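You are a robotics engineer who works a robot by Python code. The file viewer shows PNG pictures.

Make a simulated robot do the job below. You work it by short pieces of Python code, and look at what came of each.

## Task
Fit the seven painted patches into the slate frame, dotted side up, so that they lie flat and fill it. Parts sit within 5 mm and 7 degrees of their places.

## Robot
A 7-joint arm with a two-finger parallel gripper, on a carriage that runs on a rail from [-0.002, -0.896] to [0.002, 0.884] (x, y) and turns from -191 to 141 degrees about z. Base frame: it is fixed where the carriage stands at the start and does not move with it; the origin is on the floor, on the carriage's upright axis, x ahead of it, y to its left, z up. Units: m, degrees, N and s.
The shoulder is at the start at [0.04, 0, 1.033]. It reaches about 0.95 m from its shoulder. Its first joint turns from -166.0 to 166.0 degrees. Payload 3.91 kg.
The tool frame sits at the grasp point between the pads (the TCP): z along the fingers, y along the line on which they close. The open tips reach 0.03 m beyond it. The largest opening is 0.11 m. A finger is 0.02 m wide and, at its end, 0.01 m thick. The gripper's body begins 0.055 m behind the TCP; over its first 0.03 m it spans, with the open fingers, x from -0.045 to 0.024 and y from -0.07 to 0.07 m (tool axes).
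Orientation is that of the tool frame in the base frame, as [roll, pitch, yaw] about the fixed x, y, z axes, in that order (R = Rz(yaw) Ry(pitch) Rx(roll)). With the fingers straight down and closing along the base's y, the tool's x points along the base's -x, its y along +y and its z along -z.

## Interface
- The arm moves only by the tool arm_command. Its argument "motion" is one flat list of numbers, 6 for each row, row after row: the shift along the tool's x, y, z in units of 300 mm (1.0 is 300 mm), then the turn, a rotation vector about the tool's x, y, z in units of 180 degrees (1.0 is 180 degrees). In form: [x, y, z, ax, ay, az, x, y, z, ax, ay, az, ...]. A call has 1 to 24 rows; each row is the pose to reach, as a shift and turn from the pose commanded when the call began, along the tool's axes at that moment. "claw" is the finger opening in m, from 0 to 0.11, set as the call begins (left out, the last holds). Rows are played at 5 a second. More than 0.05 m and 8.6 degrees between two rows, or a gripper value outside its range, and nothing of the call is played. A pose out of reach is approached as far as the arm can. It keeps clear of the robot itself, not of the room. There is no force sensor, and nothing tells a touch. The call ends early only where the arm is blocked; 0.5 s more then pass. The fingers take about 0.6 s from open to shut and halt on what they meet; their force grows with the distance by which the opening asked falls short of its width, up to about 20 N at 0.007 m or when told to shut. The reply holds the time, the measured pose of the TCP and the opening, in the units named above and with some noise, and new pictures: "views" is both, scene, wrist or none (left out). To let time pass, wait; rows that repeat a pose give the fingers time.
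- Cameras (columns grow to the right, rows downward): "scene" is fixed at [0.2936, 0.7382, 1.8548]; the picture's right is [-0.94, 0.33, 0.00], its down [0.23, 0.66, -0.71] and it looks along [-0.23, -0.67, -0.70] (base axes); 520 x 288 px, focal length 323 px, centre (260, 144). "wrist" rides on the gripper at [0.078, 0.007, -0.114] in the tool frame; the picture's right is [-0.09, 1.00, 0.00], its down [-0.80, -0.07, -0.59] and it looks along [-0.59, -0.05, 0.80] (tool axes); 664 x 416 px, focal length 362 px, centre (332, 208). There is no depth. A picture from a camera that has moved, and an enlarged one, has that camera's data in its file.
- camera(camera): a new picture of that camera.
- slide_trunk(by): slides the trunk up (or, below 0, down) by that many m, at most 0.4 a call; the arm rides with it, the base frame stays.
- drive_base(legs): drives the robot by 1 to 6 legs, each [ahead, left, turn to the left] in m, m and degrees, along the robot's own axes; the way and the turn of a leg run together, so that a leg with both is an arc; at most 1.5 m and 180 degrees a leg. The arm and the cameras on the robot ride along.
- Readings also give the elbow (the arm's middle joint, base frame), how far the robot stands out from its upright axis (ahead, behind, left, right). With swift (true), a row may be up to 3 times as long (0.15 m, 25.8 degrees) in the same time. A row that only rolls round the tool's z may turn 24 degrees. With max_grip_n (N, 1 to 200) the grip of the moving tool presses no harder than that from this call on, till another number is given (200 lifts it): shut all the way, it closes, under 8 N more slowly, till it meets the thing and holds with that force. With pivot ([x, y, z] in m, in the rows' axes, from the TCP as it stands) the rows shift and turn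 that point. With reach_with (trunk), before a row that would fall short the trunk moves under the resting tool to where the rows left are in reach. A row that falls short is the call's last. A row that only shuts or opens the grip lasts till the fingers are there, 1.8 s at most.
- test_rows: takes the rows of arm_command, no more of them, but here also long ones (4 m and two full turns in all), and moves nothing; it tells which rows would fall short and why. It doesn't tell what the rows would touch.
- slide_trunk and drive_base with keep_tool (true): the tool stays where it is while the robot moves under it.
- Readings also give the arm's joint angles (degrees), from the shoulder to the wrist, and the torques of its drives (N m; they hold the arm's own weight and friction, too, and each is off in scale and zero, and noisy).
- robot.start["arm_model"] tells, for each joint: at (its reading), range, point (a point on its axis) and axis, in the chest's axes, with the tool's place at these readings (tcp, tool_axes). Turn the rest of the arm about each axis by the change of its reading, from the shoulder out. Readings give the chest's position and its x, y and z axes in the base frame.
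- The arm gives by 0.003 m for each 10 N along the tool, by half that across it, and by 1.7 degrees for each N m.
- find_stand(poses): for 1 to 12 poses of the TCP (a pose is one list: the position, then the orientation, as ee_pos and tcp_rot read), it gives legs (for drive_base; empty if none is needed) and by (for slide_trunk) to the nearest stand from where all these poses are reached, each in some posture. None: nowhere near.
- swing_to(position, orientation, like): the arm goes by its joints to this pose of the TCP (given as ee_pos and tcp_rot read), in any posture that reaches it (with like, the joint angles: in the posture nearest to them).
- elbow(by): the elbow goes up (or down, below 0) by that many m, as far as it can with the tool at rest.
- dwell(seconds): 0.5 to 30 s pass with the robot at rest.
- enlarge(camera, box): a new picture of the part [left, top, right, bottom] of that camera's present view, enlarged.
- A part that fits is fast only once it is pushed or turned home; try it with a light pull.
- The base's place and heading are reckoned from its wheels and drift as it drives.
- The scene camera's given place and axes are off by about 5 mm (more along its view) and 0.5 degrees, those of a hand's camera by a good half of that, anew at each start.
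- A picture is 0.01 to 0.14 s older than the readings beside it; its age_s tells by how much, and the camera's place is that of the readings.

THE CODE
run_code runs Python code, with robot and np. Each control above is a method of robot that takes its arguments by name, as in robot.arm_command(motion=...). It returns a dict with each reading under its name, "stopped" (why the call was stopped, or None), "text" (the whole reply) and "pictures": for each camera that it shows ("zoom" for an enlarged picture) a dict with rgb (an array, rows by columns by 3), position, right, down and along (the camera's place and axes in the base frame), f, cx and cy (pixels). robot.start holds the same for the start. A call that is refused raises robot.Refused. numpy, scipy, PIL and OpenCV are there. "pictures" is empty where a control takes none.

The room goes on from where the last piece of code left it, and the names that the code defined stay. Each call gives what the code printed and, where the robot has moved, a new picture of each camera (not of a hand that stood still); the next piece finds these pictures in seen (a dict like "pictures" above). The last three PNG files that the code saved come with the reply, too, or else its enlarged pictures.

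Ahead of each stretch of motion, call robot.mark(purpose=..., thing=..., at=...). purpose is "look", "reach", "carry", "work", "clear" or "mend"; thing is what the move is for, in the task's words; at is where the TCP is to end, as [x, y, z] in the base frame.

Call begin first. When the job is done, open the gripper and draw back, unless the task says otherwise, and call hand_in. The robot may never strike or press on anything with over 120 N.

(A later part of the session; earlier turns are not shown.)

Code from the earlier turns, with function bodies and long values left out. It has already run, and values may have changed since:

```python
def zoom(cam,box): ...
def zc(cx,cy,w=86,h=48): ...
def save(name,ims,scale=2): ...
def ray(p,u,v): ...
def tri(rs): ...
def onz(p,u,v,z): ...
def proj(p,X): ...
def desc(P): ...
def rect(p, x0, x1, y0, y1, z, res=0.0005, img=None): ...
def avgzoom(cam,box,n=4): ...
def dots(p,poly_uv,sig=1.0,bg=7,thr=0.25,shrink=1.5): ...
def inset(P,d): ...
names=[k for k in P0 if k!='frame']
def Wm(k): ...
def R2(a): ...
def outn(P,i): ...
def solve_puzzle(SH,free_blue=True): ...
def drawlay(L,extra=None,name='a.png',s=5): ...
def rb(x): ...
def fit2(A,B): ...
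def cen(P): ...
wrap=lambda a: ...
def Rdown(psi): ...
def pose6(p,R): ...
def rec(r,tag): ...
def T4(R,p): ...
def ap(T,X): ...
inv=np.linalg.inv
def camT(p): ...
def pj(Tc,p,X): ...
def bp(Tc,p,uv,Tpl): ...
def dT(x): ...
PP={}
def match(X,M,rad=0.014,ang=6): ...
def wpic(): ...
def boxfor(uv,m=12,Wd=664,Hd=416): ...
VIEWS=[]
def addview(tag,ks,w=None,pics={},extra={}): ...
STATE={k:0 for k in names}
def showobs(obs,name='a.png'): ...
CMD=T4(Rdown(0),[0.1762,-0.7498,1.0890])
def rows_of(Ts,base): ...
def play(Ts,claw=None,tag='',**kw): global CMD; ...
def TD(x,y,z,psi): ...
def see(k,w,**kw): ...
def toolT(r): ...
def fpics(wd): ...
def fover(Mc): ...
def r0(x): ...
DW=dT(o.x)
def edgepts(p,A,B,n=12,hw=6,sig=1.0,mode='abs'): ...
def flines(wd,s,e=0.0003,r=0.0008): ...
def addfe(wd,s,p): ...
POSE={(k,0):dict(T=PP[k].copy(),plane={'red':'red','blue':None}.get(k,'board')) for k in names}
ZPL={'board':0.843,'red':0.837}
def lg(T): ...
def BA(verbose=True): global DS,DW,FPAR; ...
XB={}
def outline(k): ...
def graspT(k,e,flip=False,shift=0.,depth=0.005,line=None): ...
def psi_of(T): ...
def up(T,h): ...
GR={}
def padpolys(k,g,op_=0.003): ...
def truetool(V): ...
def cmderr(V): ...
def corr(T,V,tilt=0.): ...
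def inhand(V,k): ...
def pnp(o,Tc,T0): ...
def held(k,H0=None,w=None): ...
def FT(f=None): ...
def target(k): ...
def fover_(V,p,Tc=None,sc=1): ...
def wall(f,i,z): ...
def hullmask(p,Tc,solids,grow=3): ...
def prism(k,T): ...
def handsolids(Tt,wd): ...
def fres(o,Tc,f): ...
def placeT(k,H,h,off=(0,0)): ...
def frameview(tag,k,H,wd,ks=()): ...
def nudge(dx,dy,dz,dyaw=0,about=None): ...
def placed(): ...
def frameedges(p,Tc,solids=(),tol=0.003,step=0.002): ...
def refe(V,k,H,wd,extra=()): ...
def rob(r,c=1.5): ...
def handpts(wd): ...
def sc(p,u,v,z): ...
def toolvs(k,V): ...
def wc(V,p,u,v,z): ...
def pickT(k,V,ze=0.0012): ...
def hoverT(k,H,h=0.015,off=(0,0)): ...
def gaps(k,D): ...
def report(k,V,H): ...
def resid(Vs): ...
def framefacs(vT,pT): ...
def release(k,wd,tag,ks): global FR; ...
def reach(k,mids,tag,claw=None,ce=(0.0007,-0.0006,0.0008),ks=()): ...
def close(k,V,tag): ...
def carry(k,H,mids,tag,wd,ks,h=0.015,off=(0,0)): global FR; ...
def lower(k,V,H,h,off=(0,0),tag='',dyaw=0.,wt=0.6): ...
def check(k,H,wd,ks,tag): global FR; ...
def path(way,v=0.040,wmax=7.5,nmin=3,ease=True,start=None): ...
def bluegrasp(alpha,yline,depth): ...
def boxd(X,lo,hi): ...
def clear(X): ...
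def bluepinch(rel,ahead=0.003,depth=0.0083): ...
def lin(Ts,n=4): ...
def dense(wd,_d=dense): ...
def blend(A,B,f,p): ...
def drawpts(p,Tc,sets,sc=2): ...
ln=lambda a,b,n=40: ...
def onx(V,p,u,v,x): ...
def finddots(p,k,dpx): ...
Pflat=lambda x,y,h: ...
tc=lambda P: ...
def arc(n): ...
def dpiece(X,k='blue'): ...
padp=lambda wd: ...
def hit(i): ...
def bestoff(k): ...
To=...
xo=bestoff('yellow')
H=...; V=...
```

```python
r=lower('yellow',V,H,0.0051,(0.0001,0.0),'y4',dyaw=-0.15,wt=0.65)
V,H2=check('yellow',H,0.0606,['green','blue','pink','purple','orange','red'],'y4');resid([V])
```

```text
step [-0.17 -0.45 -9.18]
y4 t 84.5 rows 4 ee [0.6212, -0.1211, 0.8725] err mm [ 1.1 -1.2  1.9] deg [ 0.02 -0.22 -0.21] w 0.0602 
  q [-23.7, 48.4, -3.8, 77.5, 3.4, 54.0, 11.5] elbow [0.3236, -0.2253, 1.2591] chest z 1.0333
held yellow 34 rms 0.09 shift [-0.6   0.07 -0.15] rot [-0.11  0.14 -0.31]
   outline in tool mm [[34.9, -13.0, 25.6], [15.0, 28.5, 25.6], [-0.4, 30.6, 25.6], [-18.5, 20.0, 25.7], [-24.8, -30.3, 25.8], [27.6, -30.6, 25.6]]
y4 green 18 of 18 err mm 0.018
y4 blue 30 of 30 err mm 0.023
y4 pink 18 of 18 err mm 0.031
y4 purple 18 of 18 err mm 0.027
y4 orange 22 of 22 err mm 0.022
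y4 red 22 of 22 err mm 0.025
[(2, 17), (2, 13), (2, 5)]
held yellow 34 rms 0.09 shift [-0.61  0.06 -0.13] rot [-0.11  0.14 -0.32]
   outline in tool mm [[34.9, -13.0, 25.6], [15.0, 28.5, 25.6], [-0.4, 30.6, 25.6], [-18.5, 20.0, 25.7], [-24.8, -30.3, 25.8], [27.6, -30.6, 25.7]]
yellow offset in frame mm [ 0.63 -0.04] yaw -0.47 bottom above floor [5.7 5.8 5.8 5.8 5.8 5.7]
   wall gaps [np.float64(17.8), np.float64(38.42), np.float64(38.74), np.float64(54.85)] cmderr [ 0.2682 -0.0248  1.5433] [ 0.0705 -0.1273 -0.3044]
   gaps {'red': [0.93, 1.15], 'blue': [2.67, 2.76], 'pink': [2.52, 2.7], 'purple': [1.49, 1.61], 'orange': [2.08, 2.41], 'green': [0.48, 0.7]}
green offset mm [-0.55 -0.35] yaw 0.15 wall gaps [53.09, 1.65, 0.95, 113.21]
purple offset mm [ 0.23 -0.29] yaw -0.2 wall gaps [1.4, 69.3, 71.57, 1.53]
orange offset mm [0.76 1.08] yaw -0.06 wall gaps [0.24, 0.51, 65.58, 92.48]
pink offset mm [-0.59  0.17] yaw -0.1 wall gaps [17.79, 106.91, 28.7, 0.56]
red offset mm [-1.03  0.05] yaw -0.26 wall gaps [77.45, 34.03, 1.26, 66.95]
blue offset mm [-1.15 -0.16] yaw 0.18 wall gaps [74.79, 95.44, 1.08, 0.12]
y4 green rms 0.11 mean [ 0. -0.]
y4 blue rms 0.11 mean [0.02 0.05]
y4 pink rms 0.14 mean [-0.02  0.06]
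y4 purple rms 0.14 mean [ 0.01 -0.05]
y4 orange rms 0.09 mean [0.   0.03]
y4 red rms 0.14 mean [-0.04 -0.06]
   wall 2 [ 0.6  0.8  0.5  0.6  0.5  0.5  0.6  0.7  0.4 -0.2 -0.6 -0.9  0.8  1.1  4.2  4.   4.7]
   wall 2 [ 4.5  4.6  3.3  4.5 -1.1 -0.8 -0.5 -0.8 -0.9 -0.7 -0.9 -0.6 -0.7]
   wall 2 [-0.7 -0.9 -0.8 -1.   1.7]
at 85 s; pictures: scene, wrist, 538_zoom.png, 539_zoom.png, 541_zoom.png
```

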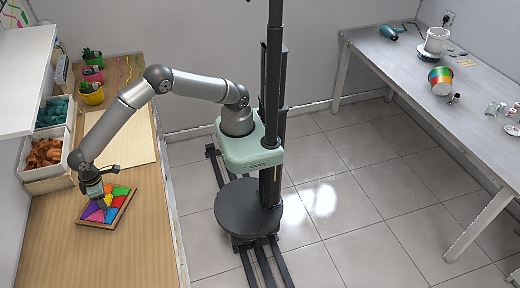

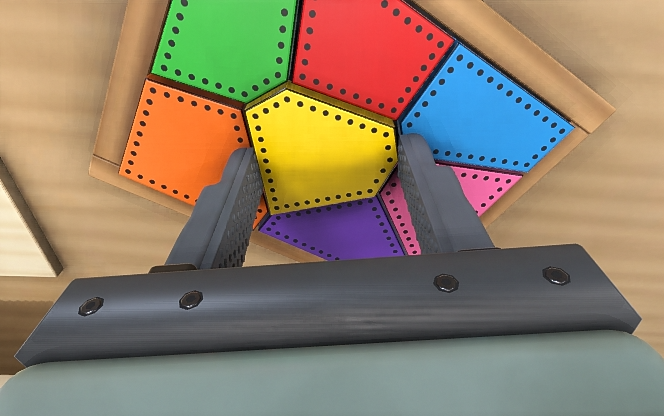

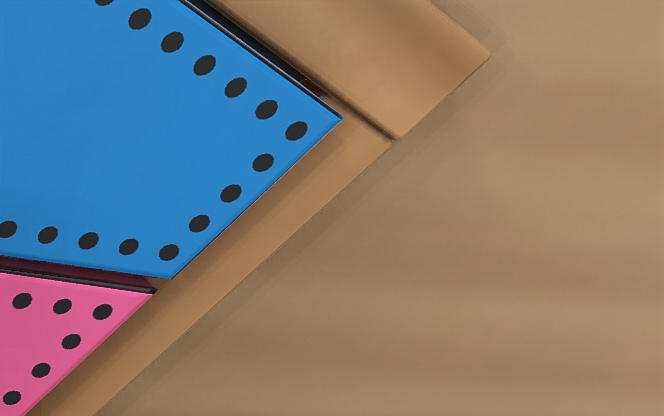

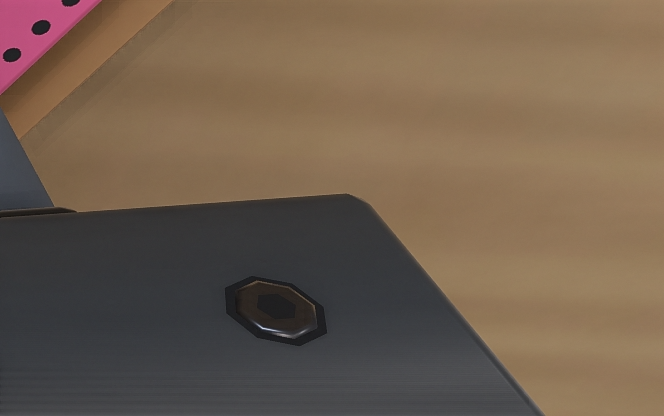

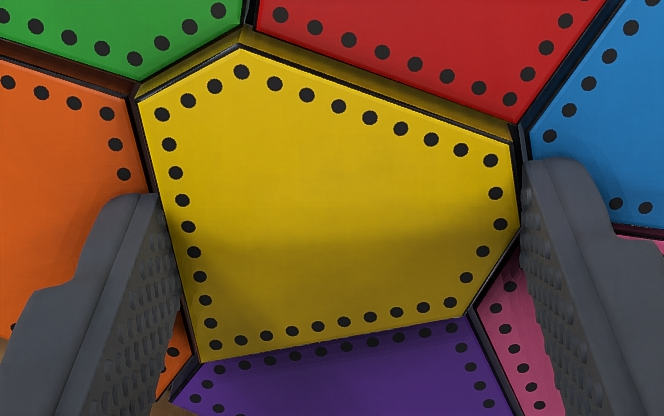

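```python
VIEWS[-1]['fe']=[];VIEWS[-2]['fe']=[]
robot.mark(purpose='clear',thing='yellow patch',at=CMD[:3,3].tolist())
r=play([CMD.copy()],claw=0.07,tag='y5')
STATE['yellow']=1;POSE['yellow',1]=dict(T=target('yellow'),plane='frame');PP['yellow']=target('yellow')
V=addview('y5',names,extra=dict(cmd=CMD.copy()));BA(False);FR=XB['FR'].copy();placed();resid([V])
for o in V['obs']:
    T_,e=pnp(o,V['Tc'],PP[o['k']]);print(o['k'],'tilt',np.degrees(T_[2,:2]).round(2),'z mm',round((T_[2,3]-ZPL['frame'])*1000,2),'rms',round(e,2))
```

```text
y5 t 85.1 rows 1 ee [0.6212, -0.1213, 0.8724] err mm [ 1.1 -1.4  1.8] deg [ 0.12 -0.2  -0.21] w 0.07 
  q [-23.6, 48.4, -3.8, 77.4, 3.4, 54.1, 11.4] elbow [0.3236, -0.2253, 1.2591] chest z 1.0332
y5 green 18 of 18 err mm 0.018
y5 purple 26 of 26 err mm 0.021
y5 orange 25 of 25 err mm 0.022
y5 pink 16 of 16 err mm 0.026
y5 yellow 34 of 34 err mm 0.023
y5 red 22 of 22 err mm 0.025
y5 blue 28 of 28 err mm 0.021
green offset mm [-0.55 -0.33] yaw 0.16 wall gaps [53.09, 1.65, 0.98, 113.21]
purple offset mm [ 0.21 -0.29] yaw -0.2 wall gaps [1.42, 69.32, 71.58, 1.52]
orange offset mm [0.76 1.08] yaw -0.05 wall gaps [0.26, 0.52, 65.61, 92.48]
pink offset mm [-0.6   0.16] yaw -0.09 wall gaps [17.82, 106.91, 28.72, 0.58]
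yellow offset mm [ 0.57 -0.01] yaw -0.45 wall gaps [17.8, 38.45, 38.78, 54.81]
red offset mm [-1.03  0.06] yaw -0.25 wall gaps [77.46, 34.02, 1.3, 66.95]
blue offset mm [-1.13 -0.13] yaw 0.15 wall gaps [74.81, 95.41, 1.14, 0.15]
y5 green rms 0.17 mean [ 0.01 -0.13]
y5 purple rms 0.36 mean [-0.47 -0.02]
y5 orange rms 0.49 mean [0.56 0.26]
y5 pink rms 0.46 mean [-0.58  0.04]
y5 yellow rms 0.1 mean [-0. -0.]
y5 red rms 0.23 mean [-0.18  0.06]
y5 blue rms 0.69 mean [ 0.87 -0.19]
green tilt [-0.07 -0.11] z mm 0.06 rms 0.11
purple tilt [-0.14 -0.14] z mm 0.05 rms 0.08
orange tilt [-0.1  -0.13] z mm -0.12 rms 0.07
pink tilt [-0.1  -0.14] z mm 0.14 rms 0.1
yellow tilt [-0.07 -0.05] z mm 0.01 rms 0.09
red tilt [-0.12 -0.06] z mm 0.11 rms 0.13
blue tilt [-0.04 -0.16] z mm 0.22 rms 0.09
at 85 s; pictures: scene, wrist, 549_zoom.png, 550_zoom.png, 551_zoom.png
```

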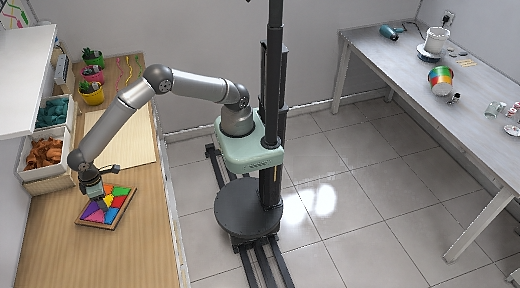

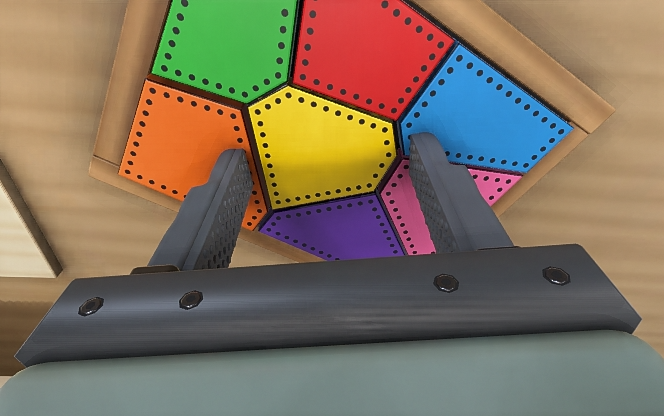

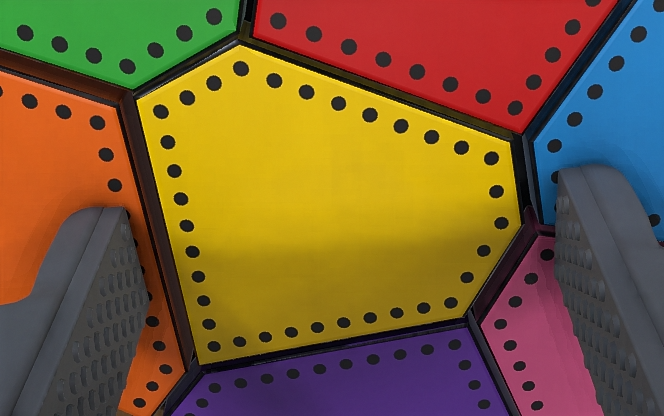

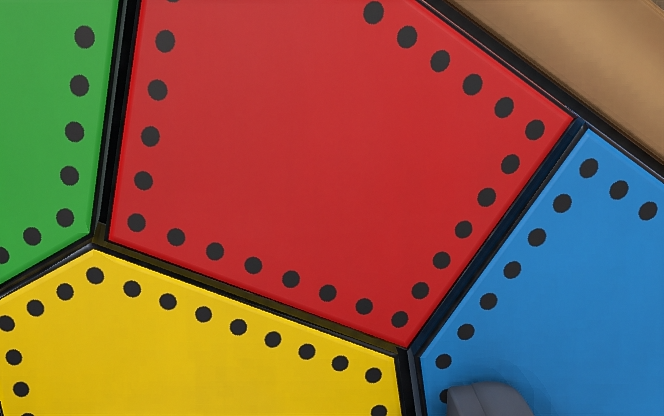

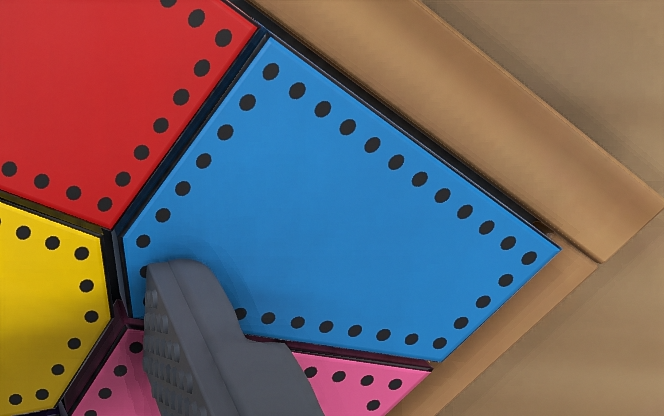

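```python
s0=psi_of(CMD);p0=CMD[:3,3]
end=TD(0.47,-0.15,1.02,s0)
robot.mark(purpose='clear',thing='slate frame',at=end[:3,3].tolist())
r=play(path([up(CMD,0.028),TD(0.575,-0.13,0.94,s0),end],v=0.04),claw=0.09,tag='end')
w=wpic()
for k in names:
    o=see(k,w)
    if o:
        Tc=camT(w)@DW;T_,e=pnp(o,Tc,PP[k]);D=inv(PP[k])@T_;print(k,len(o['uv']),(D[:3,3]*1000).round(1),np.degrees(lg(D)[:3]).round(1))
fz=avgzoom('scene',[60,178,156,232],2);save('a.png',[fz['rgb']],2.5)
save('b.png',[zoom('scene',[0,30,260,250])['rgb']],2.5)
```

```text
end t 87.2 rows 8 ee [0.4698, -0.1518, 1.0219] err mm [-0.2 -1.8  1.9] deg [ 0.04 -0.3  -0.21] w 0.0903 
  q [-27.6, 16.9, -3.8, 105.2, 1.3, 57.8, 15.6] elbow [0.169, -0.2807, 1.3885] chest z 1.0332
green 34 [ 0.8  0.1 -0.8] [-0.  -0.1 -0.1]
purple 23 [ 0.9  0.3 -1. ] [-0. -0. -0.]
orange 36 [ 1.1  0.3 -0.8] [ 0.  -0.1 -0.1]
pink 27 [ 0.8  0.3 -0.9] [-0.  -0.1 -0.1]
yellow 34 [ 0.8  0.4 -1.1] [ 0.  -0.1 -0.1]
red 30 [ 0.7  0.3 -1. ] [-0.  -0.1 -0.1]
blue 30 [ 1.   0.4 -0.9] [-0.  -0.1 -0.3]
at 87 s; pictures: scene, wrist, a.png, b.png
```

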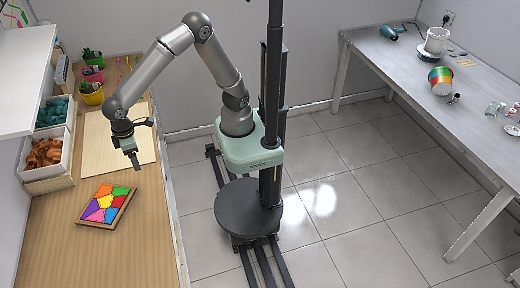

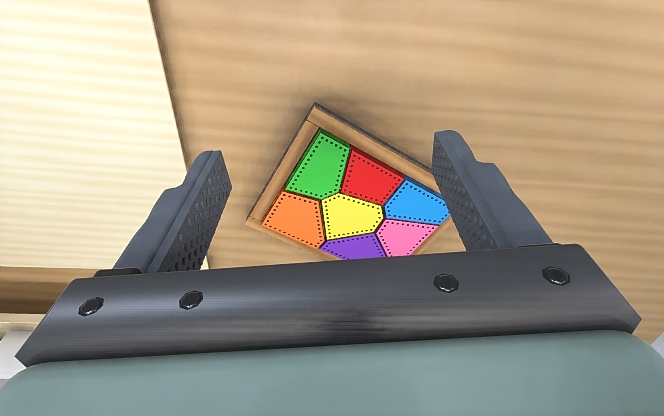

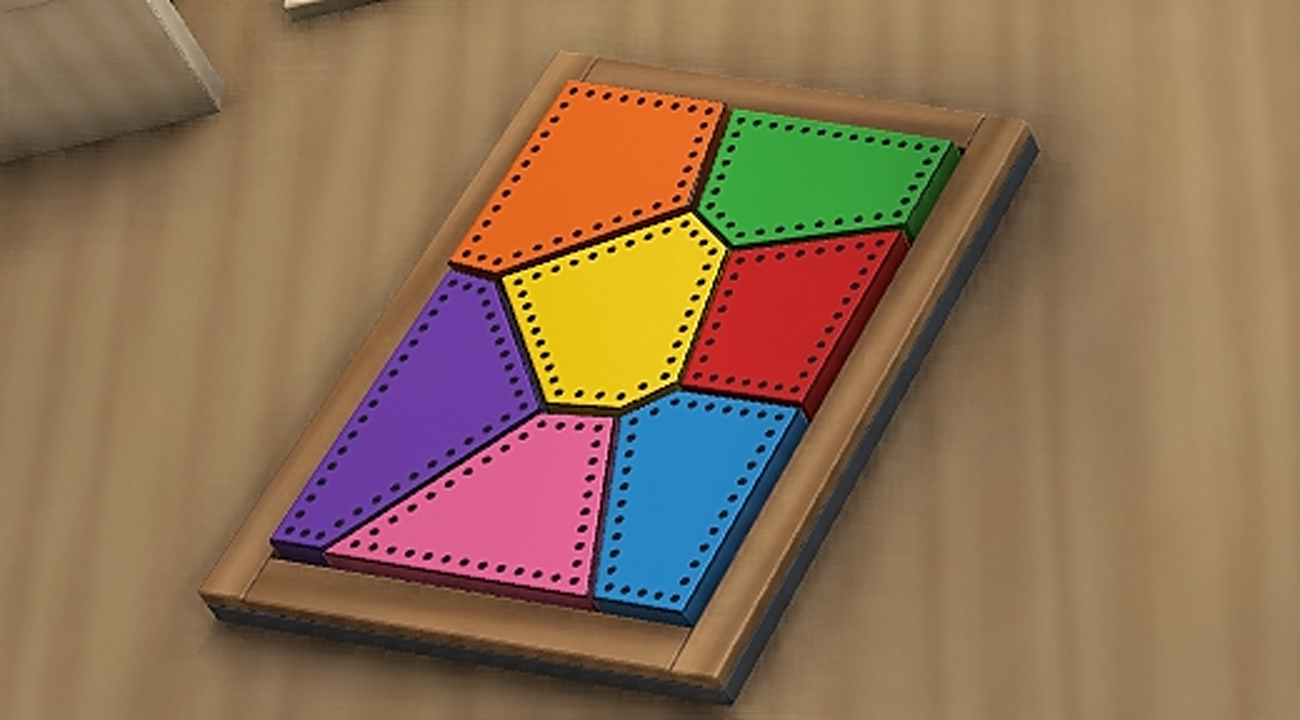

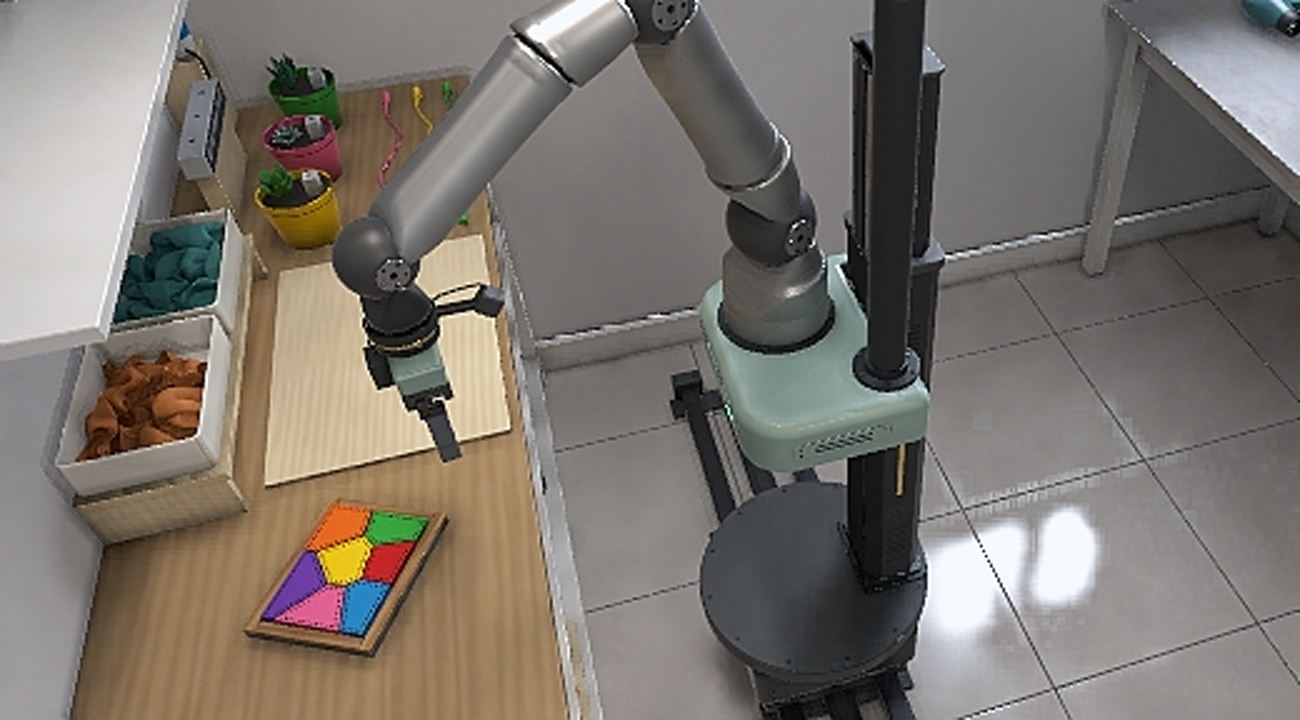

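Request:
hand_in()

```text
Handed in.
```

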